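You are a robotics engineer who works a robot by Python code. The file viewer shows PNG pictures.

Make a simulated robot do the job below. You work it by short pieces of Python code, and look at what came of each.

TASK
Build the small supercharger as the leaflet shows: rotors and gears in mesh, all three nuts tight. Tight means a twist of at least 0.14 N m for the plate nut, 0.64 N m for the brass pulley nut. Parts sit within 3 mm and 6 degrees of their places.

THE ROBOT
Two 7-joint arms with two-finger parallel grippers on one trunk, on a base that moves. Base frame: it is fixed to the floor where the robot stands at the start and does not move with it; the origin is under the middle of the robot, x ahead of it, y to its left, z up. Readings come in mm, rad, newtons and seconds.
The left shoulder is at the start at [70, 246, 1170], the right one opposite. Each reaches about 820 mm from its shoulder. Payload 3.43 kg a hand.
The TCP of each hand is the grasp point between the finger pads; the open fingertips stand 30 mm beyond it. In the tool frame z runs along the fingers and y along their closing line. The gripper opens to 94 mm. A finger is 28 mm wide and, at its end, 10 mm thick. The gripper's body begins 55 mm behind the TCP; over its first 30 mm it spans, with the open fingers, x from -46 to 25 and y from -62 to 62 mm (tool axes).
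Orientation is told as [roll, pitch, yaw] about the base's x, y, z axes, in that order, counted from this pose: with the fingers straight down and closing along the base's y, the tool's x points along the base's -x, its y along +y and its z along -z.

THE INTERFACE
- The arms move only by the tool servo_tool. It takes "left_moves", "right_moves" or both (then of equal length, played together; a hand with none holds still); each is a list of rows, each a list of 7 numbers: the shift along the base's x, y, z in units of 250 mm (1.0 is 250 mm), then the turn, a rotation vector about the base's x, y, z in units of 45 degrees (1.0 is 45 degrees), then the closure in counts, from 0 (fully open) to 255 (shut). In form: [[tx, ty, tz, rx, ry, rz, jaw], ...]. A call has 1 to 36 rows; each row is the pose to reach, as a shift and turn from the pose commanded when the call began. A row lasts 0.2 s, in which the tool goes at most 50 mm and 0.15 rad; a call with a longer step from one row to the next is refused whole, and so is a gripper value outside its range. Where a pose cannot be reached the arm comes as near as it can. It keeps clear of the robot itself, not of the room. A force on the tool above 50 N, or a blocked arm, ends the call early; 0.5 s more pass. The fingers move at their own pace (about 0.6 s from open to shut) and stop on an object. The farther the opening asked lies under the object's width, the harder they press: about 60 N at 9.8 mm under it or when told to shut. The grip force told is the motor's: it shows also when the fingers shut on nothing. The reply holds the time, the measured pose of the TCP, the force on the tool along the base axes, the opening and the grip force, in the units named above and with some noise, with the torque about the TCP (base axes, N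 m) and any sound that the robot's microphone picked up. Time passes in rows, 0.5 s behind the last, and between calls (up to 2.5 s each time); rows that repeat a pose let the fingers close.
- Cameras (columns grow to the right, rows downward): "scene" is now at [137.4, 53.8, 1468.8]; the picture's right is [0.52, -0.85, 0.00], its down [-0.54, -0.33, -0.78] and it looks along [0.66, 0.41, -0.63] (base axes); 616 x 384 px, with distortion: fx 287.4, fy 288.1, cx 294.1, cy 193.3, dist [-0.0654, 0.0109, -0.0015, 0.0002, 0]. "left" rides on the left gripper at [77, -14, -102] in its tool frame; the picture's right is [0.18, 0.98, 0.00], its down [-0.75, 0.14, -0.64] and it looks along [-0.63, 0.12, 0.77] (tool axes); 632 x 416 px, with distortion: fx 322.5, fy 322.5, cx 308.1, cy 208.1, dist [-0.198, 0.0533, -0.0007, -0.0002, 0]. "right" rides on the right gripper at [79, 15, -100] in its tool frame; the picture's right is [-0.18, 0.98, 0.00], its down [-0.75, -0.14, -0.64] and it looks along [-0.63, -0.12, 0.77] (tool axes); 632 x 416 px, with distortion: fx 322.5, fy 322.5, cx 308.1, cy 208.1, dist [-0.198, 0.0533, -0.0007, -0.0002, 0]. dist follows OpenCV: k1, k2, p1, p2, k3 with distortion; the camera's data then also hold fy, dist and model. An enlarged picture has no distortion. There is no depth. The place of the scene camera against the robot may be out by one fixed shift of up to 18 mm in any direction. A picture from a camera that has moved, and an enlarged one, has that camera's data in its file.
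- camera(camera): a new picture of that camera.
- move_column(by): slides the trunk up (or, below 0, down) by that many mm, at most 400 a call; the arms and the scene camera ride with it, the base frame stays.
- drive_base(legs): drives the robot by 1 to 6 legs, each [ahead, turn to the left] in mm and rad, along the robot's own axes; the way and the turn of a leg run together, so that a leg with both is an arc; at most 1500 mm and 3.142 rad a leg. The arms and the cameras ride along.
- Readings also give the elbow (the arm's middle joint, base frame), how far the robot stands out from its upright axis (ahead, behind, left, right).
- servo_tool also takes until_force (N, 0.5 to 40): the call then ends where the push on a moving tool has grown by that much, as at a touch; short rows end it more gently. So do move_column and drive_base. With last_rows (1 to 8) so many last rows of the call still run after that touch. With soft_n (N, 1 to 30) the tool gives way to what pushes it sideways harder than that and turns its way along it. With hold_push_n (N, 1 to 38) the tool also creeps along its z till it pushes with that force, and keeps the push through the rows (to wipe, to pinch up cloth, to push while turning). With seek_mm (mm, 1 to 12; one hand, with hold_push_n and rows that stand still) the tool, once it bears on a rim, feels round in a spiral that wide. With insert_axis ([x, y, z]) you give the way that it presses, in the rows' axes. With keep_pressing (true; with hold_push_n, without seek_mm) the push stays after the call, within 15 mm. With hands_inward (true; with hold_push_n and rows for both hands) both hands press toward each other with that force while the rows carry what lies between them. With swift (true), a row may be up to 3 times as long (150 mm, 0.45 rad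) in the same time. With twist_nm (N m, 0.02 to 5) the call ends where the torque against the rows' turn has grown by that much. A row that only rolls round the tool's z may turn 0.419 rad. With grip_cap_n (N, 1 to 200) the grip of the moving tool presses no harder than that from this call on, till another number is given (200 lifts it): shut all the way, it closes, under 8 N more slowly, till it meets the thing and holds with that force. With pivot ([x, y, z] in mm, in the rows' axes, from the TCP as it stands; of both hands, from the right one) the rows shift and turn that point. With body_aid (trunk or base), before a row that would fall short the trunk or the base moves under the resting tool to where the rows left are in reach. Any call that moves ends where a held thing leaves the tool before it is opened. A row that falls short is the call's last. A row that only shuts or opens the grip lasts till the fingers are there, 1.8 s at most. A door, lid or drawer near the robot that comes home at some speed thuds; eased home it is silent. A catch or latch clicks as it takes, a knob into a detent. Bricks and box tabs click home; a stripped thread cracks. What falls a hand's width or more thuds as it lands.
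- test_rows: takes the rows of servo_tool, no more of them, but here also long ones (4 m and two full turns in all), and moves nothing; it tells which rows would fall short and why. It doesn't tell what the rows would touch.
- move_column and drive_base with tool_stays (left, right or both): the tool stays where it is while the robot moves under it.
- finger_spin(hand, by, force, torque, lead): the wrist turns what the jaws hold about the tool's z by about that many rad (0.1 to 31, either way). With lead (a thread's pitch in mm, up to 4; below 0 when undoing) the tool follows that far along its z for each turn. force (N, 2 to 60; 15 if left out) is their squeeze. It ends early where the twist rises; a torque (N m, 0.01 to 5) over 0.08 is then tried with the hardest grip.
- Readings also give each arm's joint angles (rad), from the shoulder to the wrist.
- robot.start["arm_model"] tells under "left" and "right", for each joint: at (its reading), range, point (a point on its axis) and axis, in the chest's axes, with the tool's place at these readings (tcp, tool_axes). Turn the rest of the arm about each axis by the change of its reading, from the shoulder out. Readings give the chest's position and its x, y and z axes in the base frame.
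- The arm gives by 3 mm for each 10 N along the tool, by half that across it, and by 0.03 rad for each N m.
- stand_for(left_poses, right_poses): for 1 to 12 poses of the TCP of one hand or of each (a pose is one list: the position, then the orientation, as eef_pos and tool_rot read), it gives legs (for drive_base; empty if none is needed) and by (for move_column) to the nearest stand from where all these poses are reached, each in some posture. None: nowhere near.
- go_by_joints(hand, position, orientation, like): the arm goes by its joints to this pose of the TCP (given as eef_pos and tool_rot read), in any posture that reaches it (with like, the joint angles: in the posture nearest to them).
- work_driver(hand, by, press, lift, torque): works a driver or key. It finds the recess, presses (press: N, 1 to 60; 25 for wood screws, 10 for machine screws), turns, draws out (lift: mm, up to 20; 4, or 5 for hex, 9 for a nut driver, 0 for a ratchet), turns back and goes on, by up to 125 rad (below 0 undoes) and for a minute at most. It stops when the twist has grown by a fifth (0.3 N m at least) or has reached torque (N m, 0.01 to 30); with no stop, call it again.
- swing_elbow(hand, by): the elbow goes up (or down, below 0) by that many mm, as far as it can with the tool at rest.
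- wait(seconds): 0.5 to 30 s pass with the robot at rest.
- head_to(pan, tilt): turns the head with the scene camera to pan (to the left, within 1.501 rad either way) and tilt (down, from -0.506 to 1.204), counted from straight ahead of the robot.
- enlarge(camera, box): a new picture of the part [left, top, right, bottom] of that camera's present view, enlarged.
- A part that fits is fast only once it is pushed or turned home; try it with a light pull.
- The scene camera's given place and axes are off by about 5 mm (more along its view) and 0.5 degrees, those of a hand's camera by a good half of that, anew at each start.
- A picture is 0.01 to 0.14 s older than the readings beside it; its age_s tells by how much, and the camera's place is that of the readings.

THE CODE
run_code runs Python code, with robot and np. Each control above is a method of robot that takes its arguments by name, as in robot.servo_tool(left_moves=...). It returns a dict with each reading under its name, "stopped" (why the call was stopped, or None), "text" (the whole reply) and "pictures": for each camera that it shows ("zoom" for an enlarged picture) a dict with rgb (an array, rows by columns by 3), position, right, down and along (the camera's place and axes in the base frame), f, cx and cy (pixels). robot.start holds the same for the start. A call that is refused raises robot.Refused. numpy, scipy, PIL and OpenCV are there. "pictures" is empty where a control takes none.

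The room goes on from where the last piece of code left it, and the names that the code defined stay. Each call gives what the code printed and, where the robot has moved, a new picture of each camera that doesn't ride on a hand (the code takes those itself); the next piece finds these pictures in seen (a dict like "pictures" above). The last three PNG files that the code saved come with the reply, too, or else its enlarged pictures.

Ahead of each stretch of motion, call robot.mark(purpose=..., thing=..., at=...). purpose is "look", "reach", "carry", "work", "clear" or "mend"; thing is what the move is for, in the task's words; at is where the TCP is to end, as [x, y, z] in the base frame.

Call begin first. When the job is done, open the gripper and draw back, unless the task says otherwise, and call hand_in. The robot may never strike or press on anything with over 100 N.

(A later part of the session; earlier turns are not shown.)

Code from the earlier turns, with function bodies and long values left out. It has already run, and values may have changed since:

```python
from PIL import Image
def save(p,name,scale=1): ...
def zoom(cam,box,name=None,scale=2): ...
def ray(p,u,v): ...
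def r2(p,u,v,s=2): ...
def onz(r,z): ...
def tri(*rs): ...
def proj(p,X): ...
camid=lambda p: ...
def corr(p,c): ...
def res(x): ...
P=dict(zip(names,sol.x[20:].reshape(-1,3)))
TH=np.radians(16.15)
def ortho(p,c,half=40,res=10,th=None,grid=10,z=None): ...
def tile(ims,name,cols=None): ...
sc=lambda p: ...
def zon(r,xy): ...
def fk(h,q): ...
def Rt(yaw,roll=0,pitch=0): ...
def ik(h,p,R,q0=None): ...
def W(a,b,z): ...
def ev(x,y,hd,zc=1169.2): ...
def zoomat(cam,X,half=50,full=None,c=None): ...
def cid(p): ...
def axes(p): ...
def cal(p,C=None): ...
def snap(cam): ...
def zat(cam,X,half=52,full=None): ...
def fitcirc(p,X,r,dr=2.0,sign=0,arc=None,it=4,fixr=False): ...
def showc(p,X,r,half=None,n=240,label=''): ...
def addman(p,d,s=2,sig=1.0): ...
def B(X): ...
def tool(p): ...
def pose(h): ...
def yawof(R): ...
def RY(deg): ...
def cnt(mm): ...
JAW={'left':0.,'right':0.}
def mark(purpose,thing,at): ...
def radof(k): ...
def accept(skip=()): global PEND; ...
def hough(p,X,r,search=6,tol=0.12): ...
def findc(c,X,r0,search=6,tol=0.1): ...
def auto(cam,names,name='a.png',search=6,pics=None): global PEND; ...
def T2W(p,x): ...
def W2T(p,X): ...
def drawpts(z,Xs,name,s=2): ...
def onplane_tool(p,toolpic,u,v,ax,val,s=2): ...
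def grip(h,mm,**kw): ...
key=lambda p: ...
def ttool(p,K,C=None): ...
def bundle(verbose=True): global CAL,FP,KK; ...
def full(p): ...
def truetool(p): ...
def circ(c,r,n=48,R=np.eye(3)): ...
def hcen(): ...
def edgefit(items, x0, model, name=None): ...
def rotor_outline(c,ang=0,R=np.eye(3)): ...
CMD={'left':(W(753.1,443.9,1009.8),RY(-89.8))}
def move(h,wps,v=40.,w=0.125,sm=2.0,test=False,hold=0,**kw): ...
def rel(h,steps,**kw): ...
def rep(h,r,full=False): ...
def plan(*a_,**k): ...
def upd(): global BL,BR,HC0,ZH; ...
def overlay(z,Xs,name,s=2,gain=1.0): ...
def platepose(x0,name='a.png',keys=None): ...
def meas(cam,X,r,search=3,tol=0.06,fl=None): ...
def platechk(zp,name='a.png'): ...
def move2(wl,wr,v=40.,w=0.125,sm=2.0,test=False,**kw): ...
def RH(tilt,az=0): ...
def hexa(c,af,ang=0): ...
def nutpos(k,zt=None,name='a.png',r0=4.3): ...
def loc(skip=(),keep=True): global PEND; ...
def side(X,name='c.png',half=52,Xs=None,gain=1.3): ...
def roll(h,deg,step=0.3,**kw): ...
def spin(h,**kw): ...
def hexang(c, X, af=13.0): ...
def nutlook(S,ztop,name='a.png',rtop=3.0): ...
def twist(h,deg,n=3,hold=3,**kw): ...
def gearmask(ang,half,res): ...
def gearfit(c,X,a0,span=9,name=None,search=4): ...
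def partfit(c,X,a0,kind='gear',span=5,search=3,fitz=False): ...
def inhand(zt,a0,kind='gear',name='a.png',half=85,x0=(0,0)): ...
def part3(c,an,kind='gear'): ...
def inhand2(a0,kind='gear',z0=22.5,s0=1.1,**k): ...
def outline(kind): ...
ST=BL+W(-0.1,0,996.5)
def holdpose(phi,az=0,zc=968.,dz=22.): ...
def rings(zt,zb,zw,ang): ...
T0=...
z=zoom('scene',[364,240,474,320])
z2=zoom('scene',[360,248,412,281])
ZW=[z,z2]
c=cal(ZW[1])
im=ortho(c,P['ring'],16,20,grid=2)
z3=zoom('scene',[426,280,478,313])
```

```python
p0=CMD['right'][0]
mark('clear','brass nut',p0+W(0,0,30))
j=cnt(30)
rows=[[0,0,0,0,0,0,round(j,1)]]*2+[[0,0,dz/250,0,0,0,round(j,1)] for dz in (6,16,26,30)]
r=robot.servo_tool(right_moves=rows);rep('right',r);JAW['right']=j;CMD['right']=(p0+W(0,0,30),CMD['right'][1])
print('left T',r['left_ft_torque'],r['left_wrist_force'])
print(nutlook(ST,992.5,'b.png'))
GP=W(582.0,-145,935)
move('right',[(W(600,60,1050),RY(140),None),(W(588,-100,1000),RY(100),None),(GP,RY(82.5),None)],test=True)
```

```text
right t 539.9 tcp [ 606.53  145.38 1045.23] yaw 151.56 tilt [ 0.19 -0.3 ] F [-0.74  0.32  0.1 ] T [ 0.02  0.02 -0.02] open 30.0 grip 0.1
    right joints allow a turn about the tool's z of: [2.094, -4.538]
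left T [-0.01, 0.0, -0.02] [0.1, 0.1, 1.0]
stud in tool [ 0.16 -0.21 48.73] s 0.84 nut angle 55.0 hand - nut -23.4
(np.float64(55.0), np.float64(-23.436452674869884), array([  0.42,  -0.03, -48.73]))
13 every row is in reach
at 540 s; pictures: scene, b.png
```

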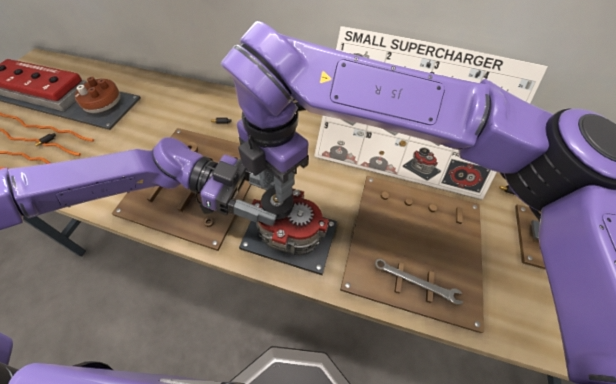

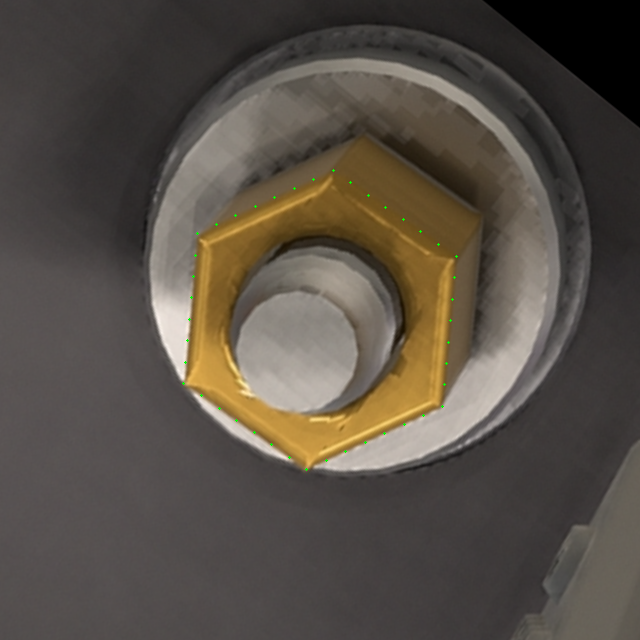

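```python
GP=W(580.9,-143.5,940)
mark('reach','wrench',W(580.9,-143.5,896))
r=move('right',[(W(602,70,1046),RY(138),None),(W(588,-95,1005),RY(100),None),(GP,RY(82.5),cnt(32))],hold=1)
print(r['right_joint angles'])
fr=snap('right');save(fr,'b.png',1.5)
```

```text
right t 543.1 tcp [ 580.15 -145.3   938.99] yaw 82.50 tilt [-0.07 -0.28] F [-0.21 -0.36 -0.9 ] T [-0.04 -0.02  0.04] open 32.4 grip 0.0
    right joints allow a turn about the tool's z of: [0.524, -5.585]
   cmd [ 580.9 -143.5  940. ] yaw 82.50
[1.215, 1.251, 1.796, 2.48, 0.78, 1.944, 2.491]
at 543 s; pictures: scene, b.png
```

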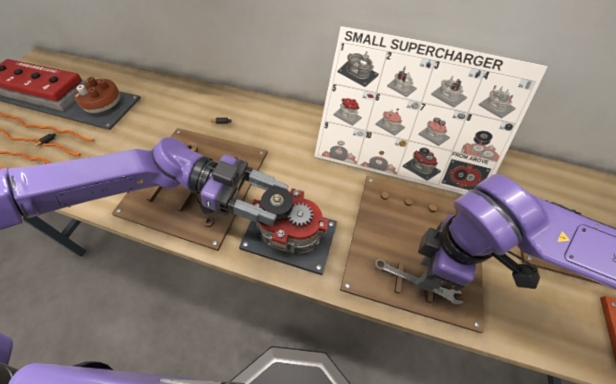

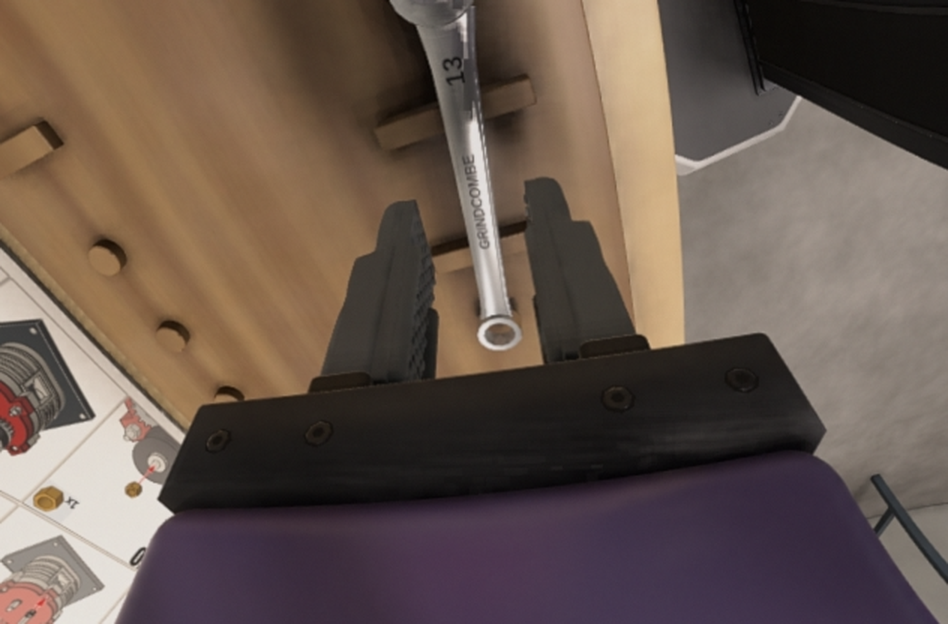

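```python
zr=zoom('right',[230,0,400,112]);zr['cam']='right';save(zr,'a.png',2)
zr2=zoom('right',[240,90,410,240]);zr2['cam']='right';save(zr2,'b.png',2)
print(zr['rgb'].shape,zr2['rgb'].shape)
c=cal(zr);im1=ortho(c,W(580,-175,875),45,7,grid=10)
c=sc(cal(ZW[0]));im2=ortho(c,W(580,-175,875),45,7,grid=10)
Image.fromarray(np.concatenate([im1,im2],1)).save('c.png')
```

```text
(415, 632, 3) (415, 632, 3)
at 543 s; pictures: a.png, b.png, c.png
```

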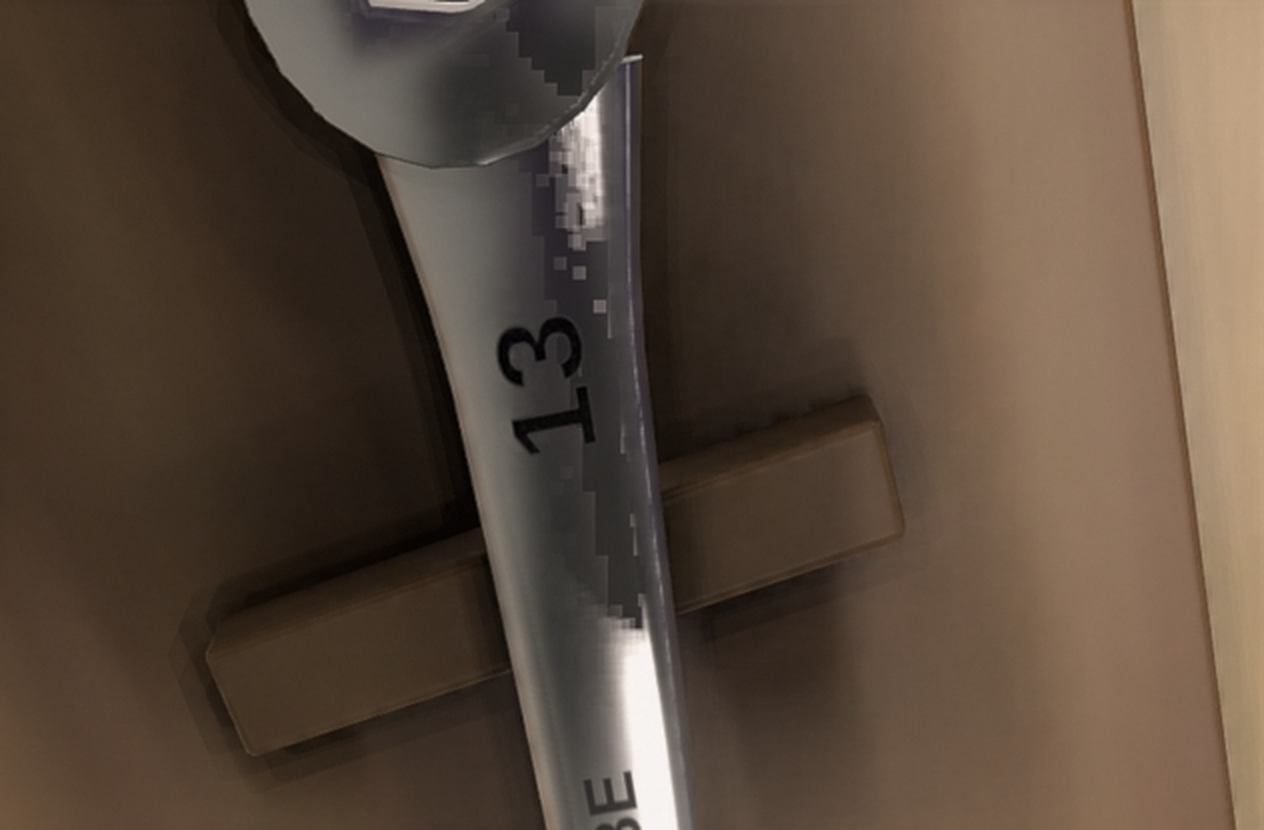

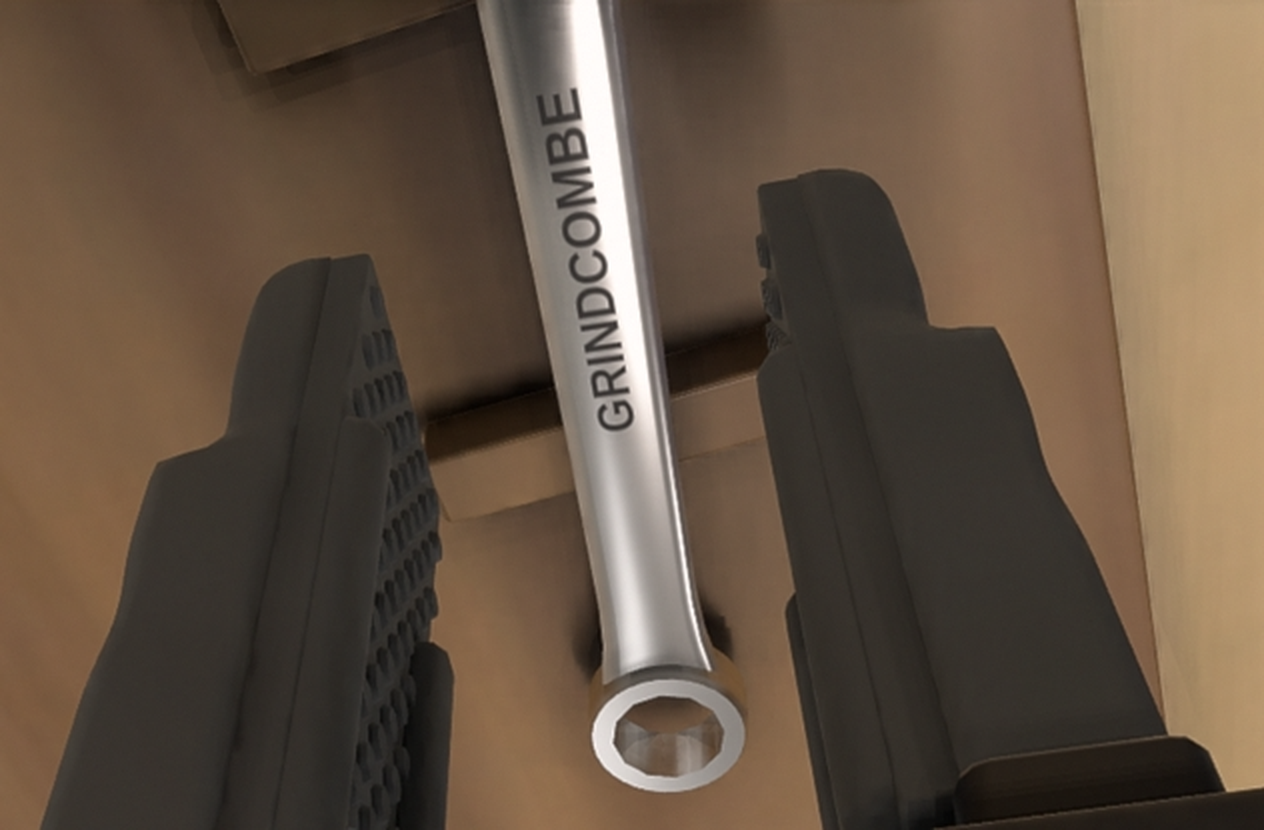

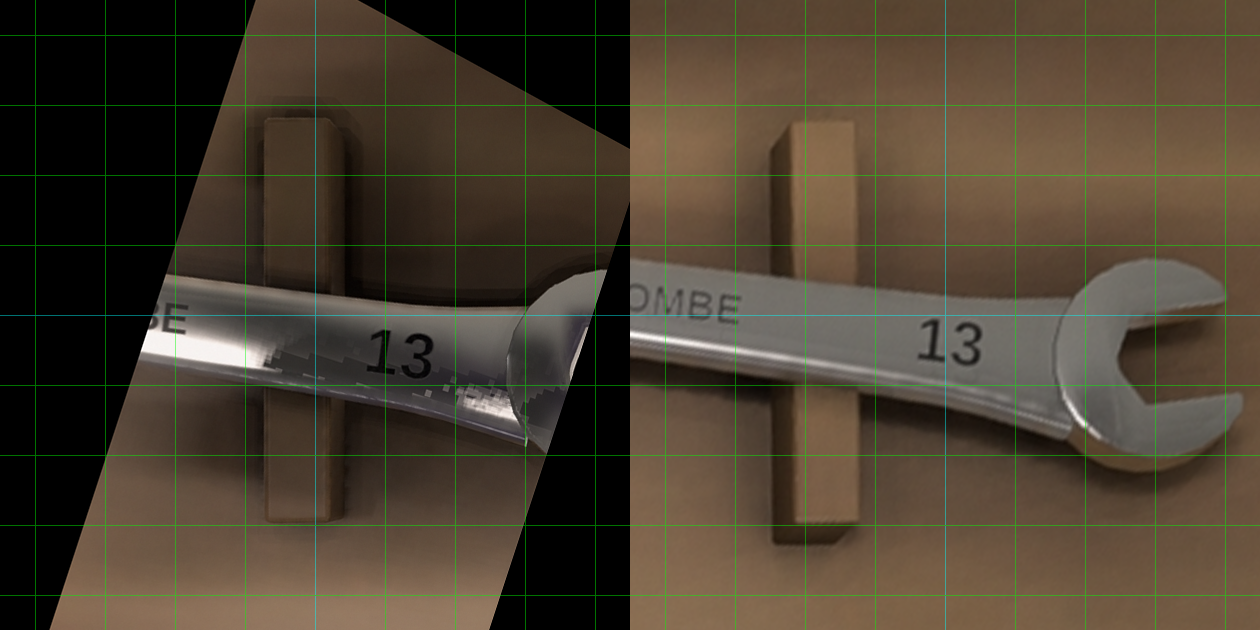

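```python
WG=W(581.1,-142.5,894.0)
mark('reach','wrench',WG)
r=move('right',[(WG+W(0,0,14),RY(81.5),cnt(24),16),(WG,None,None,7)],until_force=6)
if not r['stopped']:
    r=grip('right',0)
zr=zoom('right',[230,0,400,112]);zr['cam']='right';save(zr,'a.png',2)
fr=snap('right');save(fr,'b.png',1.5)
z=zoom('scene',[364,240,474,320]);z['cam']='scene';save(z,'c.png',2)
```

```text
right t 545.6 tcp [ 581.99 -143.6   895.13] yaw 81.54 tilt [-0.18 -0.37] F [ 0.34  0.11 -0.2 ] T [ 0.02 -0.01  0.  ] open 23.9 grip 0.0
    right joints allow a turn about the tool's z of: [0.524, -5.76]
   cmd [ 581.1 -142.5  894. ] yaw 81.50
right t 546.2 tcp [ 582.07 -143.6   894.75] yaw 81.55 tilt [-0.18 -0.35] F [ 0.13 -0.98  0.1 ] T [ 0.01 -0.02 -0.04] open 12.2 grip 60.5
    right joints allow a turn about the tool's z of: [0.524, -5.76]
at 546 s; pictures: scene, a.png, b.png, c.png
```

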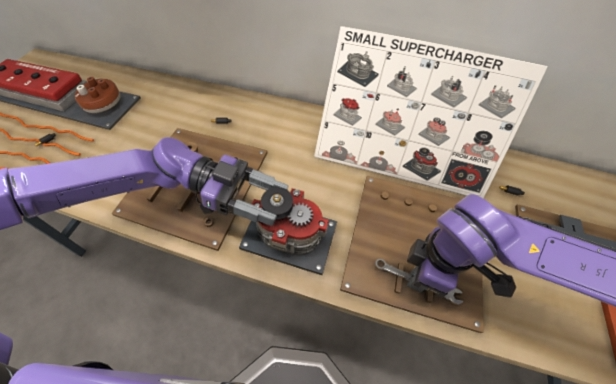

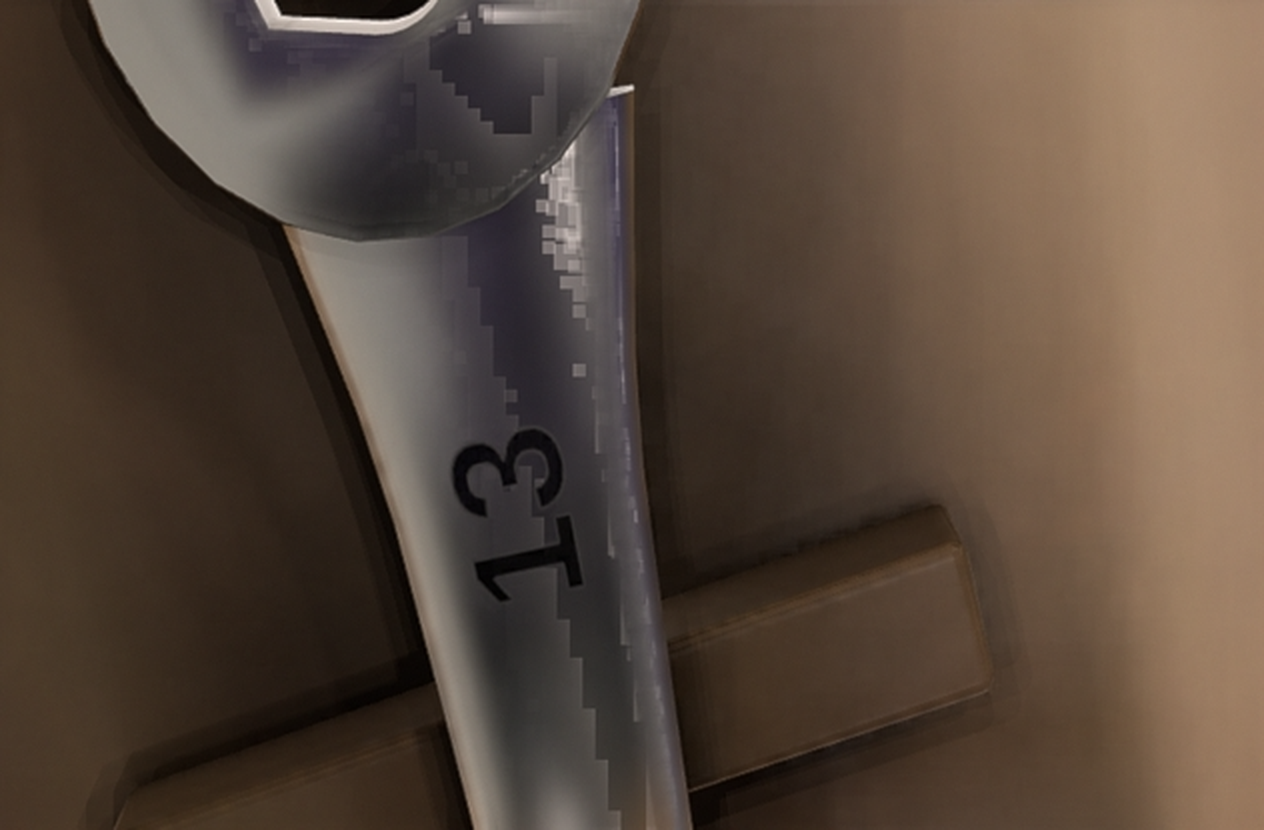

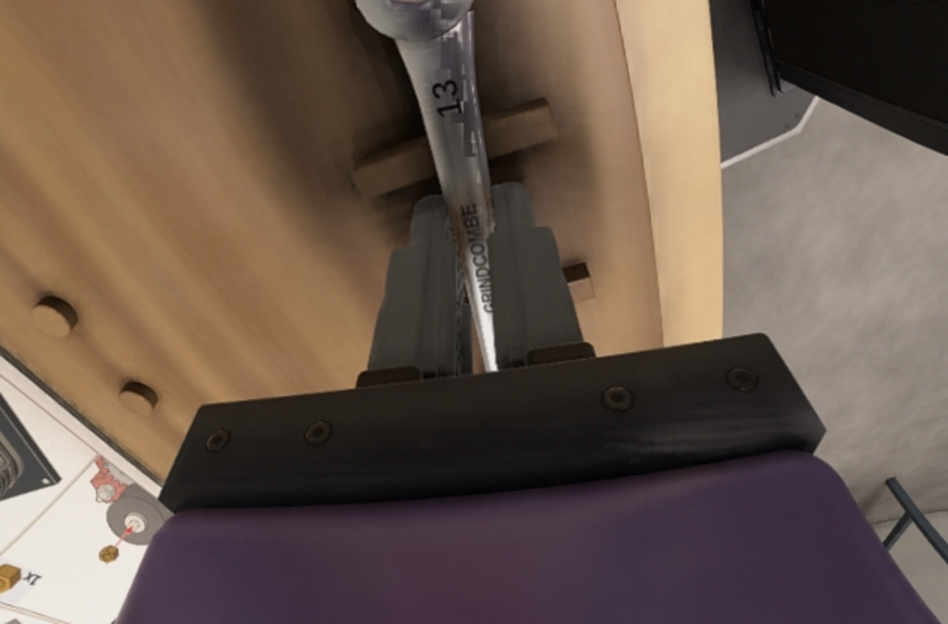

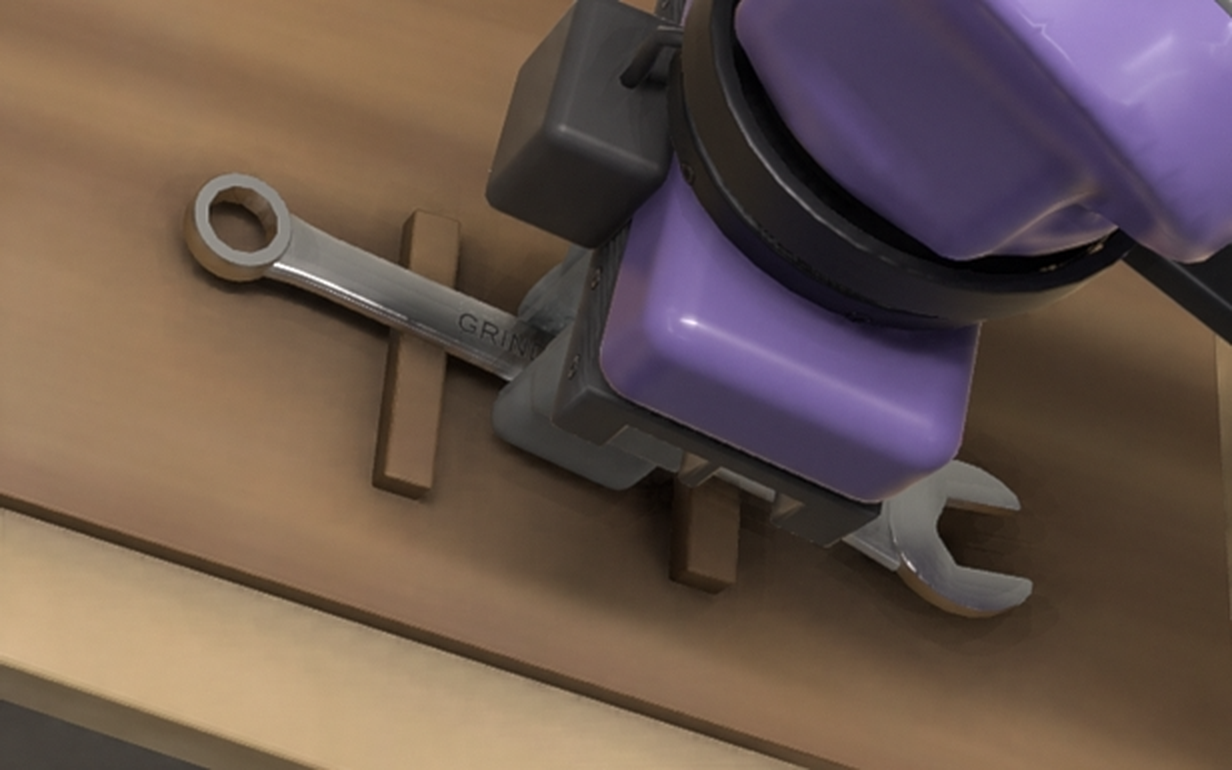

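```python
ZR0=zr
z3=zoom('scene',[426,280,478,313]);z3['cam']='scene';ZS0=z3
t0,R0w=tool(ZR0);print(B(t0),yawof(R0w))
ims=[]
for p in (ZR0,ZS0,ZW[2]):
    ims.append(ortho(cal(p),W(573,-212,873),22,14,grid=5))
Image.fromarray(np.concatenate(ims[:2],1)).save('a.png')
im=ortho(cal(ZW[2]),W(573,-219,873),18,28,grid=0);Image.fromarray(im).save('b.png')
print(B(cal(ZS0)['position']),B(cal(ZR0)['position']))
```

```text
[ 582.07 -143.6   894.75] 81.55081342882983
[ 350.19   34.28 1414.83] [ 560.96 -218.37 1001.73]
at 546 s; pictures: a.png, b.png
```

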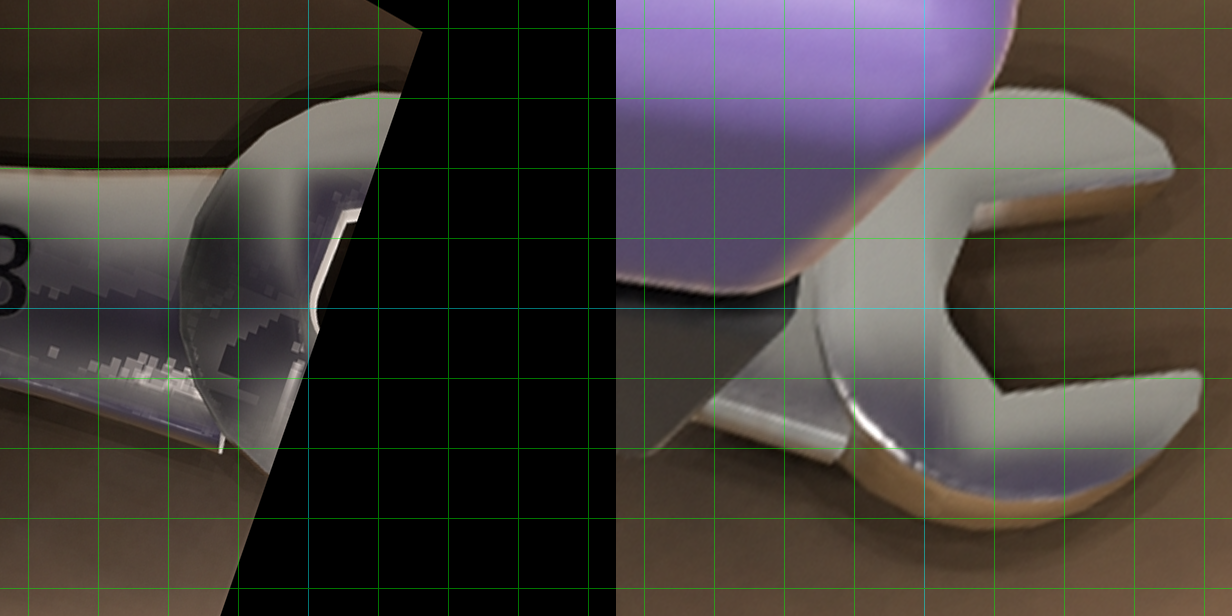

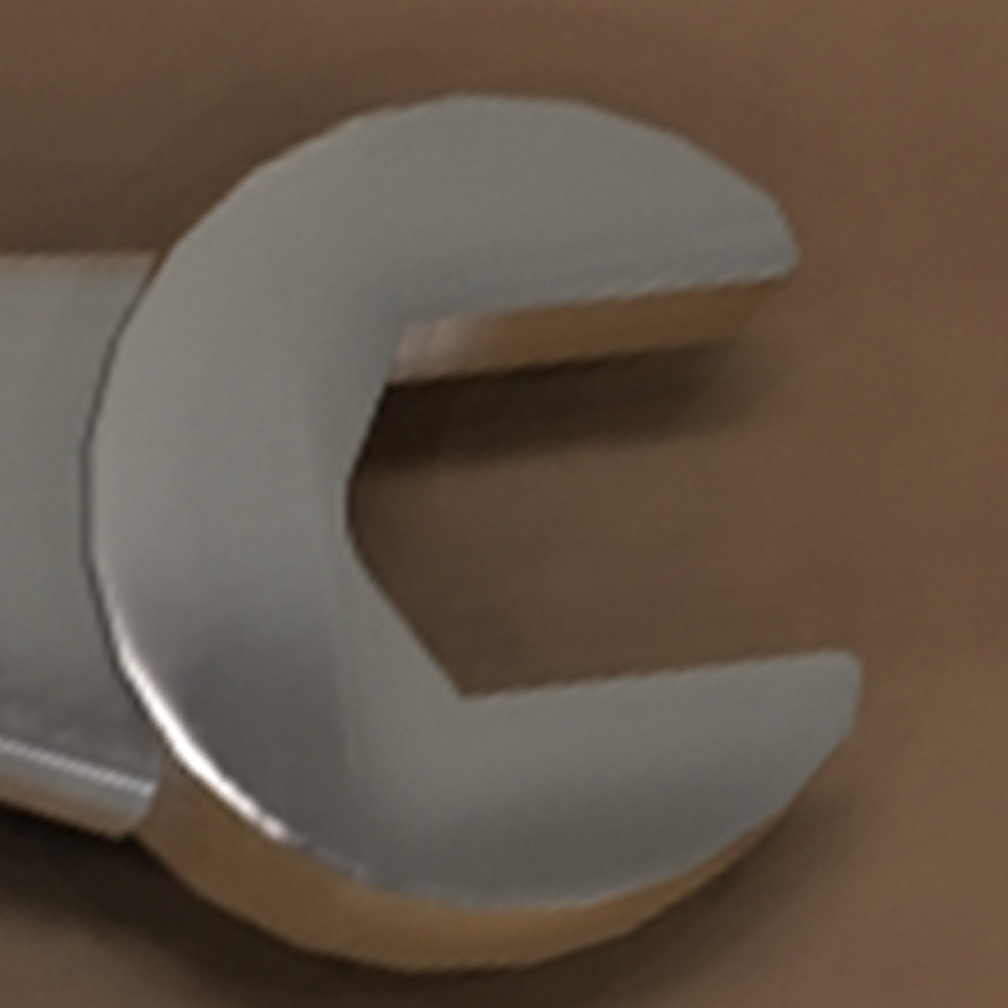

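```python
JC=(W(573.4,-219.4,870.3)-t0)@R0w;print('JC',JC)
JOFF=195.25
def wpose(jdir,back,zc,side_=0):
    R=RY(jdir-JOFF+360);d=W(np.cos(np.radians(jdir)),np.sin(np.radians(jdir)),0);n=W(-np.sin(np.radians(jdir)),np.cos(np.radians(jdir)),0)
    J=np.r_[ST[:2],zc]-back*d+side_*n
    return J-R@JC,R
JD=113.5
pp,Rp=wpose(JD,24,990.0);print(B(pp),yawof(Rp),B(wpose(JD,0,990)[0]))
wps=[(WG+W(0,0,25),None,None,12),(W(590,-120,985),RY(125),None),(W(605,-50,1040),RY(190),None),(W(618,20,1048),RY(255),None),(pp+W(0,0,22),Rp,None)]
move('right',wps+[(pp,None,None,8)],test=True,w=0.14)
```

```text
JC [76.09 -2.62 24.94]
[ 628.24   48.37 1014.94] -81.75 [ 618.67   70.38 1014.94]
32 every row is in reach
at 546 s; pictures: scene
```

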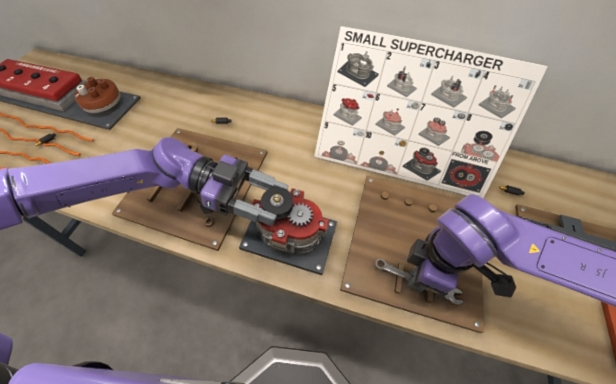

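```python
JC[2]=24.5
pp,Rp=wpose(JD,24,990.2)
mark('carry','wrench',pp)
wps=[(WG+W(0,0,25),None,None,12),(W(590,-120,985),RY(125),None),(W(605,-50,1040),RY(190),None),(W(618,20,1048),RY(255),None),(pp+W(0,0,22),Rp,None),(pp,None,None,7)]
r=move('right',wps,w=0.14,hold=1)
print(r['right_joint angles'],r['left_wrist_force'])
ZR1=zoom('right',[230,0,400,112]);ZR1['cam']='right';save(ZR1,'a.png',2)
fr=snap('right');save(fr,'b.png',1.5)
zs=zat('scene',W(608,135,990),26);save(zs,'c.png',2)
```

```text
right t 553.0 tcp [ 627.55   44.93 1015.76] yaw -81.66 tilt [-0.11  0.32] F [ 0.38 -0.11 -1.2 ] T [-0.06 -0.    0.  ] open 12.2 grip 59.5
    right joints allow a turn about the tool's z of: [4.363, -2.269]
   cmd [ 628.24   48.37 1014.7 ] yaw -81.75
[1.74, 0.501, 1.52, 1.923, 1.129, 1.871, -0.688] [-0.4, -0.2, 0.4]
at 553 s; pictures: scene, a.png, b.png, c.png
```

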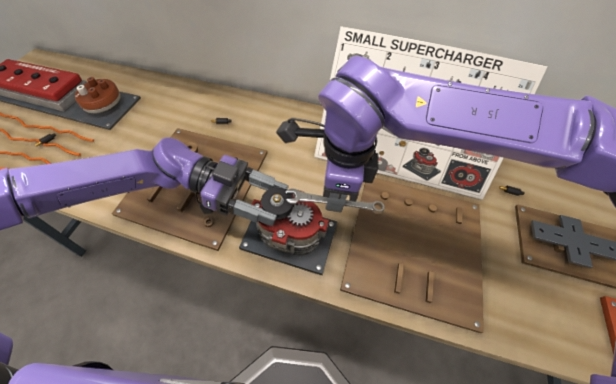

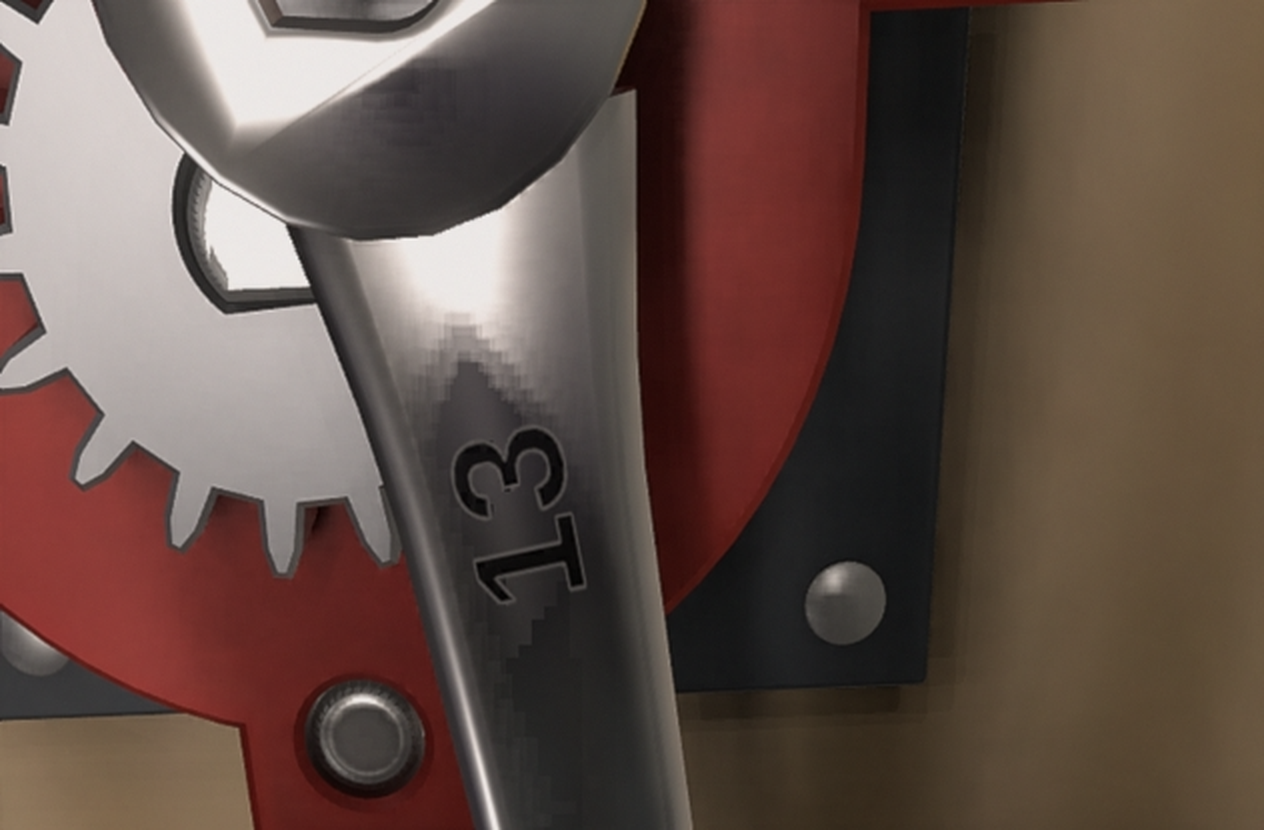

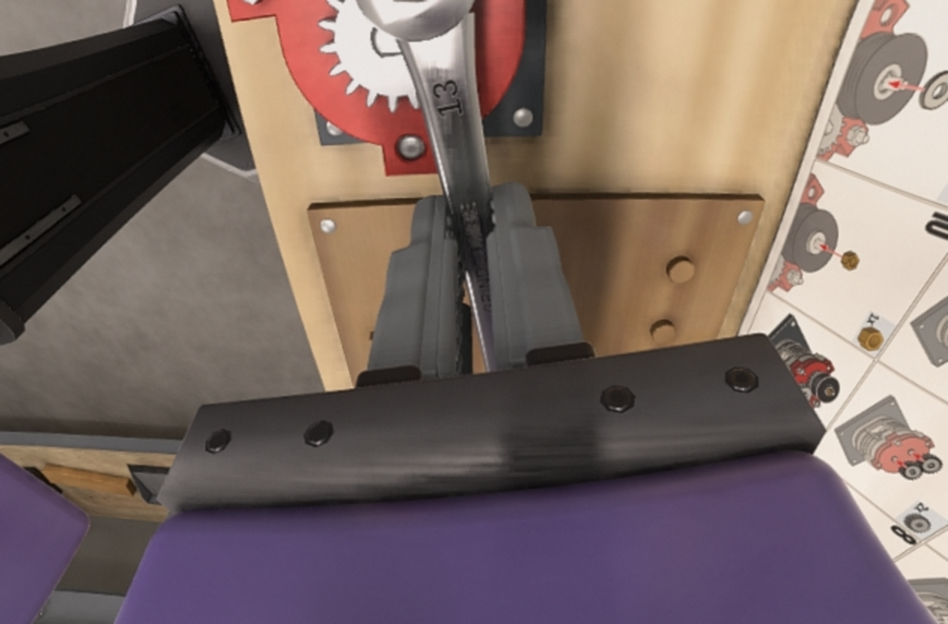

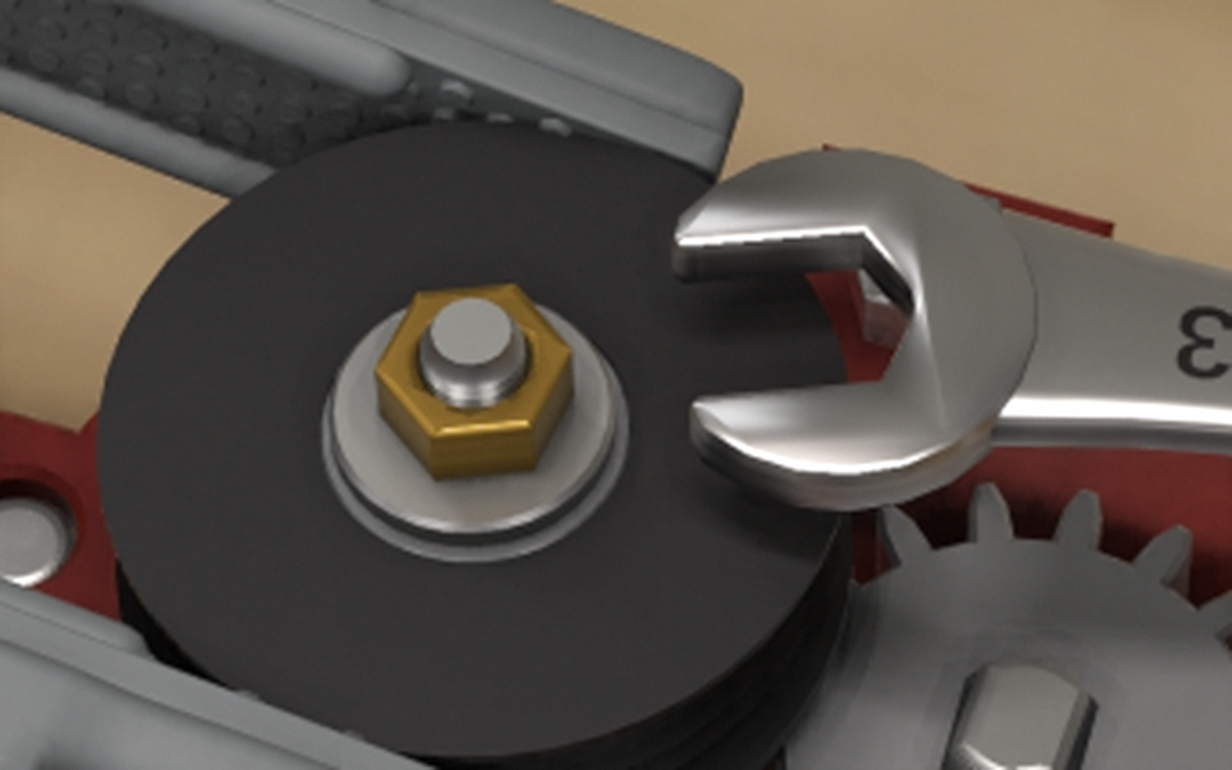

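```python
auto('right',['B_br','C_fl','C_bl','B_fr'])
t,R=loc()
print('jaw centre',B(t+R@JC))
cs=cal(zs);X,rr,s=findc(cs,ST,3.0,4,0.08);print('shaft top in scene',B(X),rr,s)
ang=hexang(cs,np.r_[X[:2],992.6]);print('nut angle',ang)
th=TH+np.radians(JD-90)
im=ortho(cs,np.r_[X[:2],992.6]-12*W(np.cos(np.radians(JD)),np.sin(np.radians(JD)),0),28,20,th=th,grid=2);Image.fromarray(im[200:920]).save('b.png')
```

```text
B_br d [-1.29 -1.94] r 4.99 s 0.96
C_fl d [-1.43 -2.18] r 4.84 s 0.74
C_bl d [-0.76 -2.24] r 4.99 s 0.81
B_fr d [-1.45 -1.99] r 4.82 s 0.34
true tcp [ 628.76   46.54 1015.13] yaw -81.65 tilt [-0.1   0.39] res 0.5
jaw centre [615.08 121.61 991.16]
shaft top in scene [605.39 145.66 996.5 ] 2.9660067096296125 0.955505995393932
nut angle 55.0
at 553 s; pictures: a.png, b.png
```

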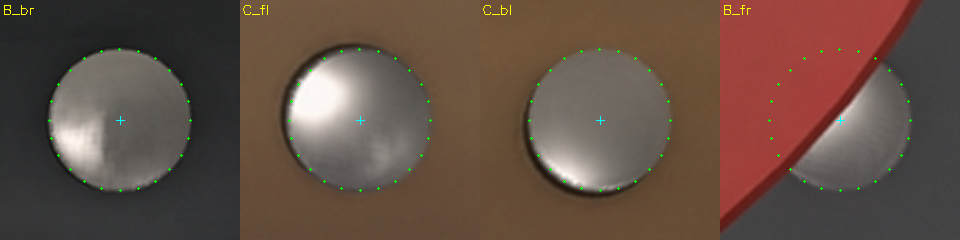

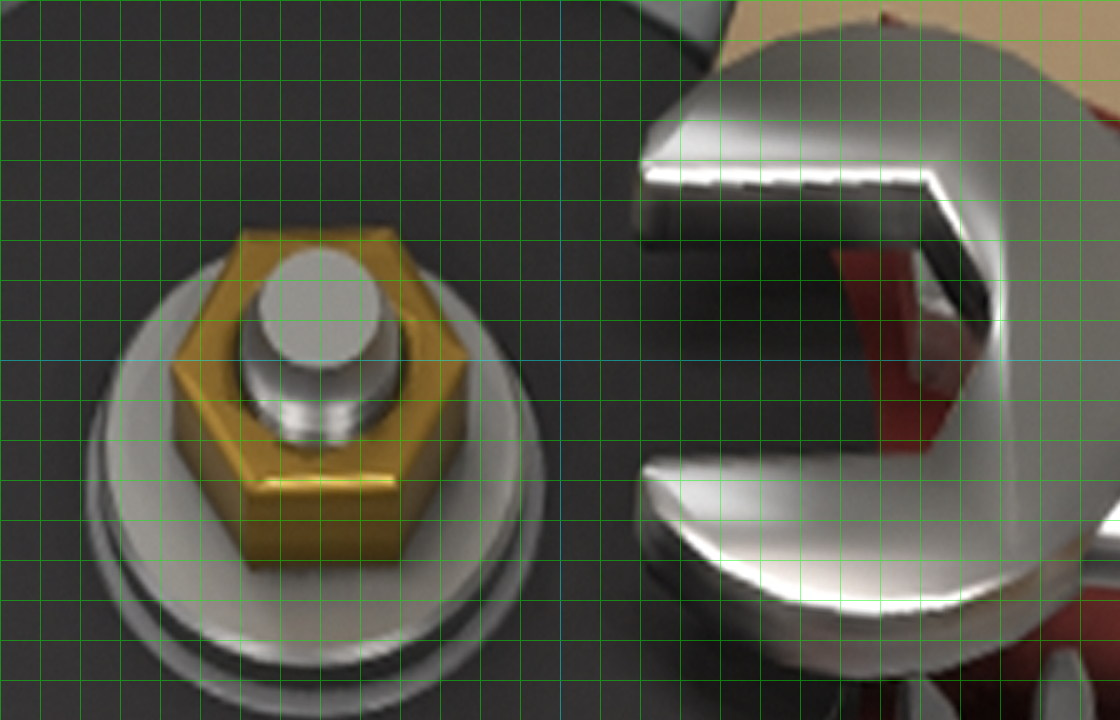

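```python
print(B(P['pinR']),radof('pinR'))
auto('right',['B_br','C_fl','C_bl','pinR'])
t,R=loc()
print('jaw centre',B(t+R@JC))
zs2=zat('scene',W(615,95,985),34)
zh=zoom('right',[240,0,350,72]);zh['cam']='right'
cs2=cal(zs2);ch=full(zh)
for k in ('pinR',):
    X_,rr,s=findc(cs2,P[k],radof(k),4,0.08);print(k,'scene d',B(X_-P[k]),rr,s)
im1=ortho(ch,W(617,103,993),22,14,grid=2);im2=ortho(cs2,W(617,103,993),22,14,grid=2)
Image.fromarray(np.concatenate([im1,im2],1)).save('b.png')
print(B(cs2['position']),B(ch['position']))
```

```text
[605.22  59.34 945.5 ] 3.4
B_br d [-1.29 -1.94] r 4.99 s 0.95
C_fl d [-1.44 -2.18] r 4.84 s 0.74
C_bl d [-0.76 -2.24] r 4.99 s 0.79
pinR d [-1.31 -1.95] r 3.60 s 0.65
true tcp [ 628.77   46.58 1015.13] yaw -81.65 tilt [-0.11  0.38] res 0.5
jaw centre [615.09 121.65 991.15]
pinR scene d [0.3  0.78 0.  ] 3.646962342208995 0.4245668172000255
[ 350.22   34.37 1415.43] [ 627.7   124.28 1122.1 ]
at 553 s; pictures: a.png, b.png
```

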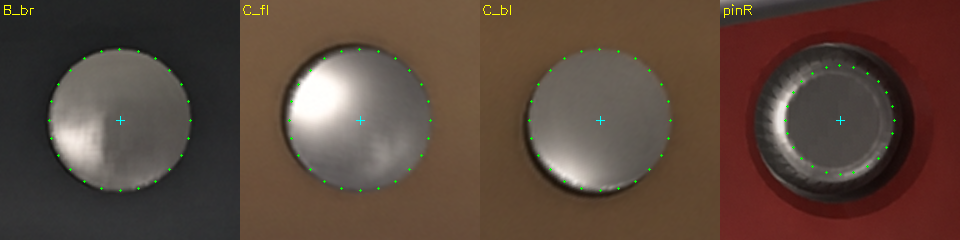

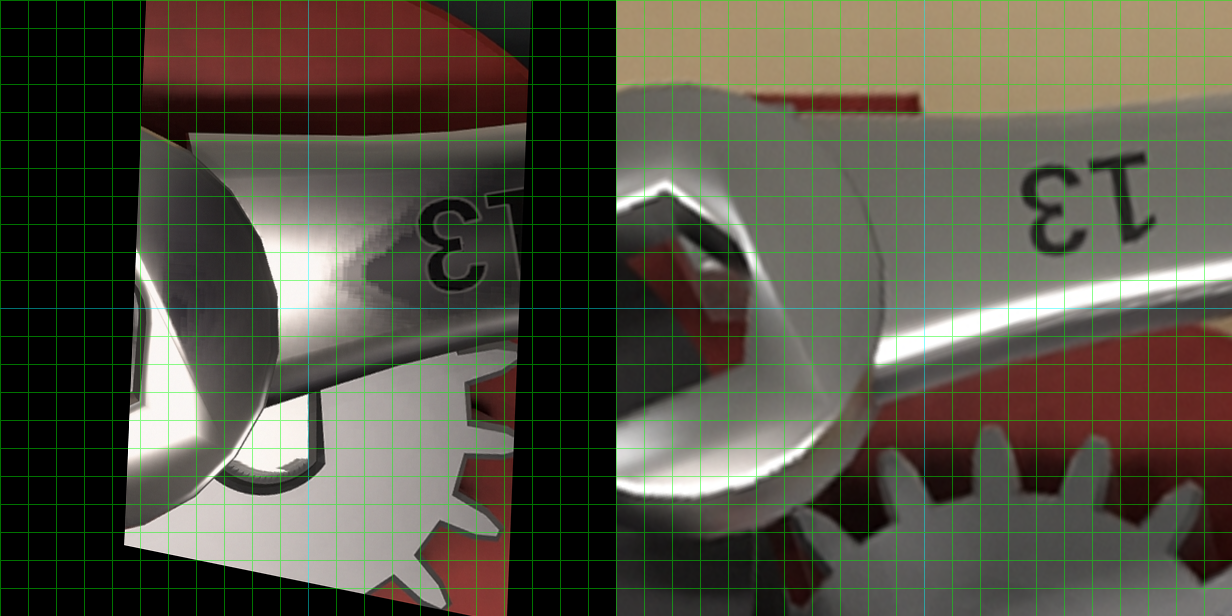

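```python
JC[2]=22.1
dJ=W(np.cos(np.radians(JD)),np.sin(np.radians(JD)),0);nJ=W(-np.sin(np.radians(JD)),np.cos(np.radians(JD)),0)
p0=CMD['right'][0]
mark('work','wrench onto brass nut',p0+26*dJ+[0,0,-3.2])
r=move('right',[(p0+4*dJ-0.35*nJ+[0,0,-3.1],None,None,4),(p0+10*dJ-0.35*nJ+[0,0,-3.2],None,None,4)],until_force=4)
def jview(back=6,name='b.png'):
    zs=zat('scene',W(607,139,990),26);save(zs,'c.png',2)
    cs=cal(zs);X,rr,s=findc(cs,ST,3.0,4,0.08);ang=hexang(cs,np.r_[X[:2],992.6]);print('shaft top in scene',B(X),'s %.2f'%s,'nut angle',ang)
    im=ortho(cs,np.r_[X[:2],992.6]-back*dJ,26,20,th=TH+np.radians(JD-90),grid=2);Image.fromarray(im[120:920]).save(name);return ang
jview()
auto('right',['B_br','C_fl','C_bl','pinR']);t,R=loc();Jc=t+R@JC;print('jaw centre',B(Jc),(Jc-ST)@dJ,(Jc-ST)@nJ)
```

```text
right t 554.5 tcp [ 624.18   57.63 1011.2 ] yaw -81.77 tilt [-0.06  0.36] F [ 1.07 -0.62 -0.1 ] T [-0.    0.02 -0.03] open 12.2 grip 60.4
    right joints allow a turn about the tool's z of: [4.363, -2.269]
   cmd [ 624.58   57.68 1011.5 ] yaw -81.75
shaft top in scene [605.3  145.69 996.5 ] s 0.95 nut angle 55.0
B_br d [-0.66  0.76] r 4.99 s 0.96
C_fl d [-0.4   0.96] r 4.85 s 0.72
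C_bl d [-0.68  0.27] r 4.98 s 0.78
pinR d [-0.55  1.32] r 3.27 s 0.66
true tcp [ 624.87   56.54 1011.73] yaw -81.66 tilt [-0.13  0.51] res 1.0
jaw centre [611.2  131.64 990.32] -14.939363634228737 -0.08080829431065803
at 554 s; pictures: scene, c.png, b.png, a.png
```

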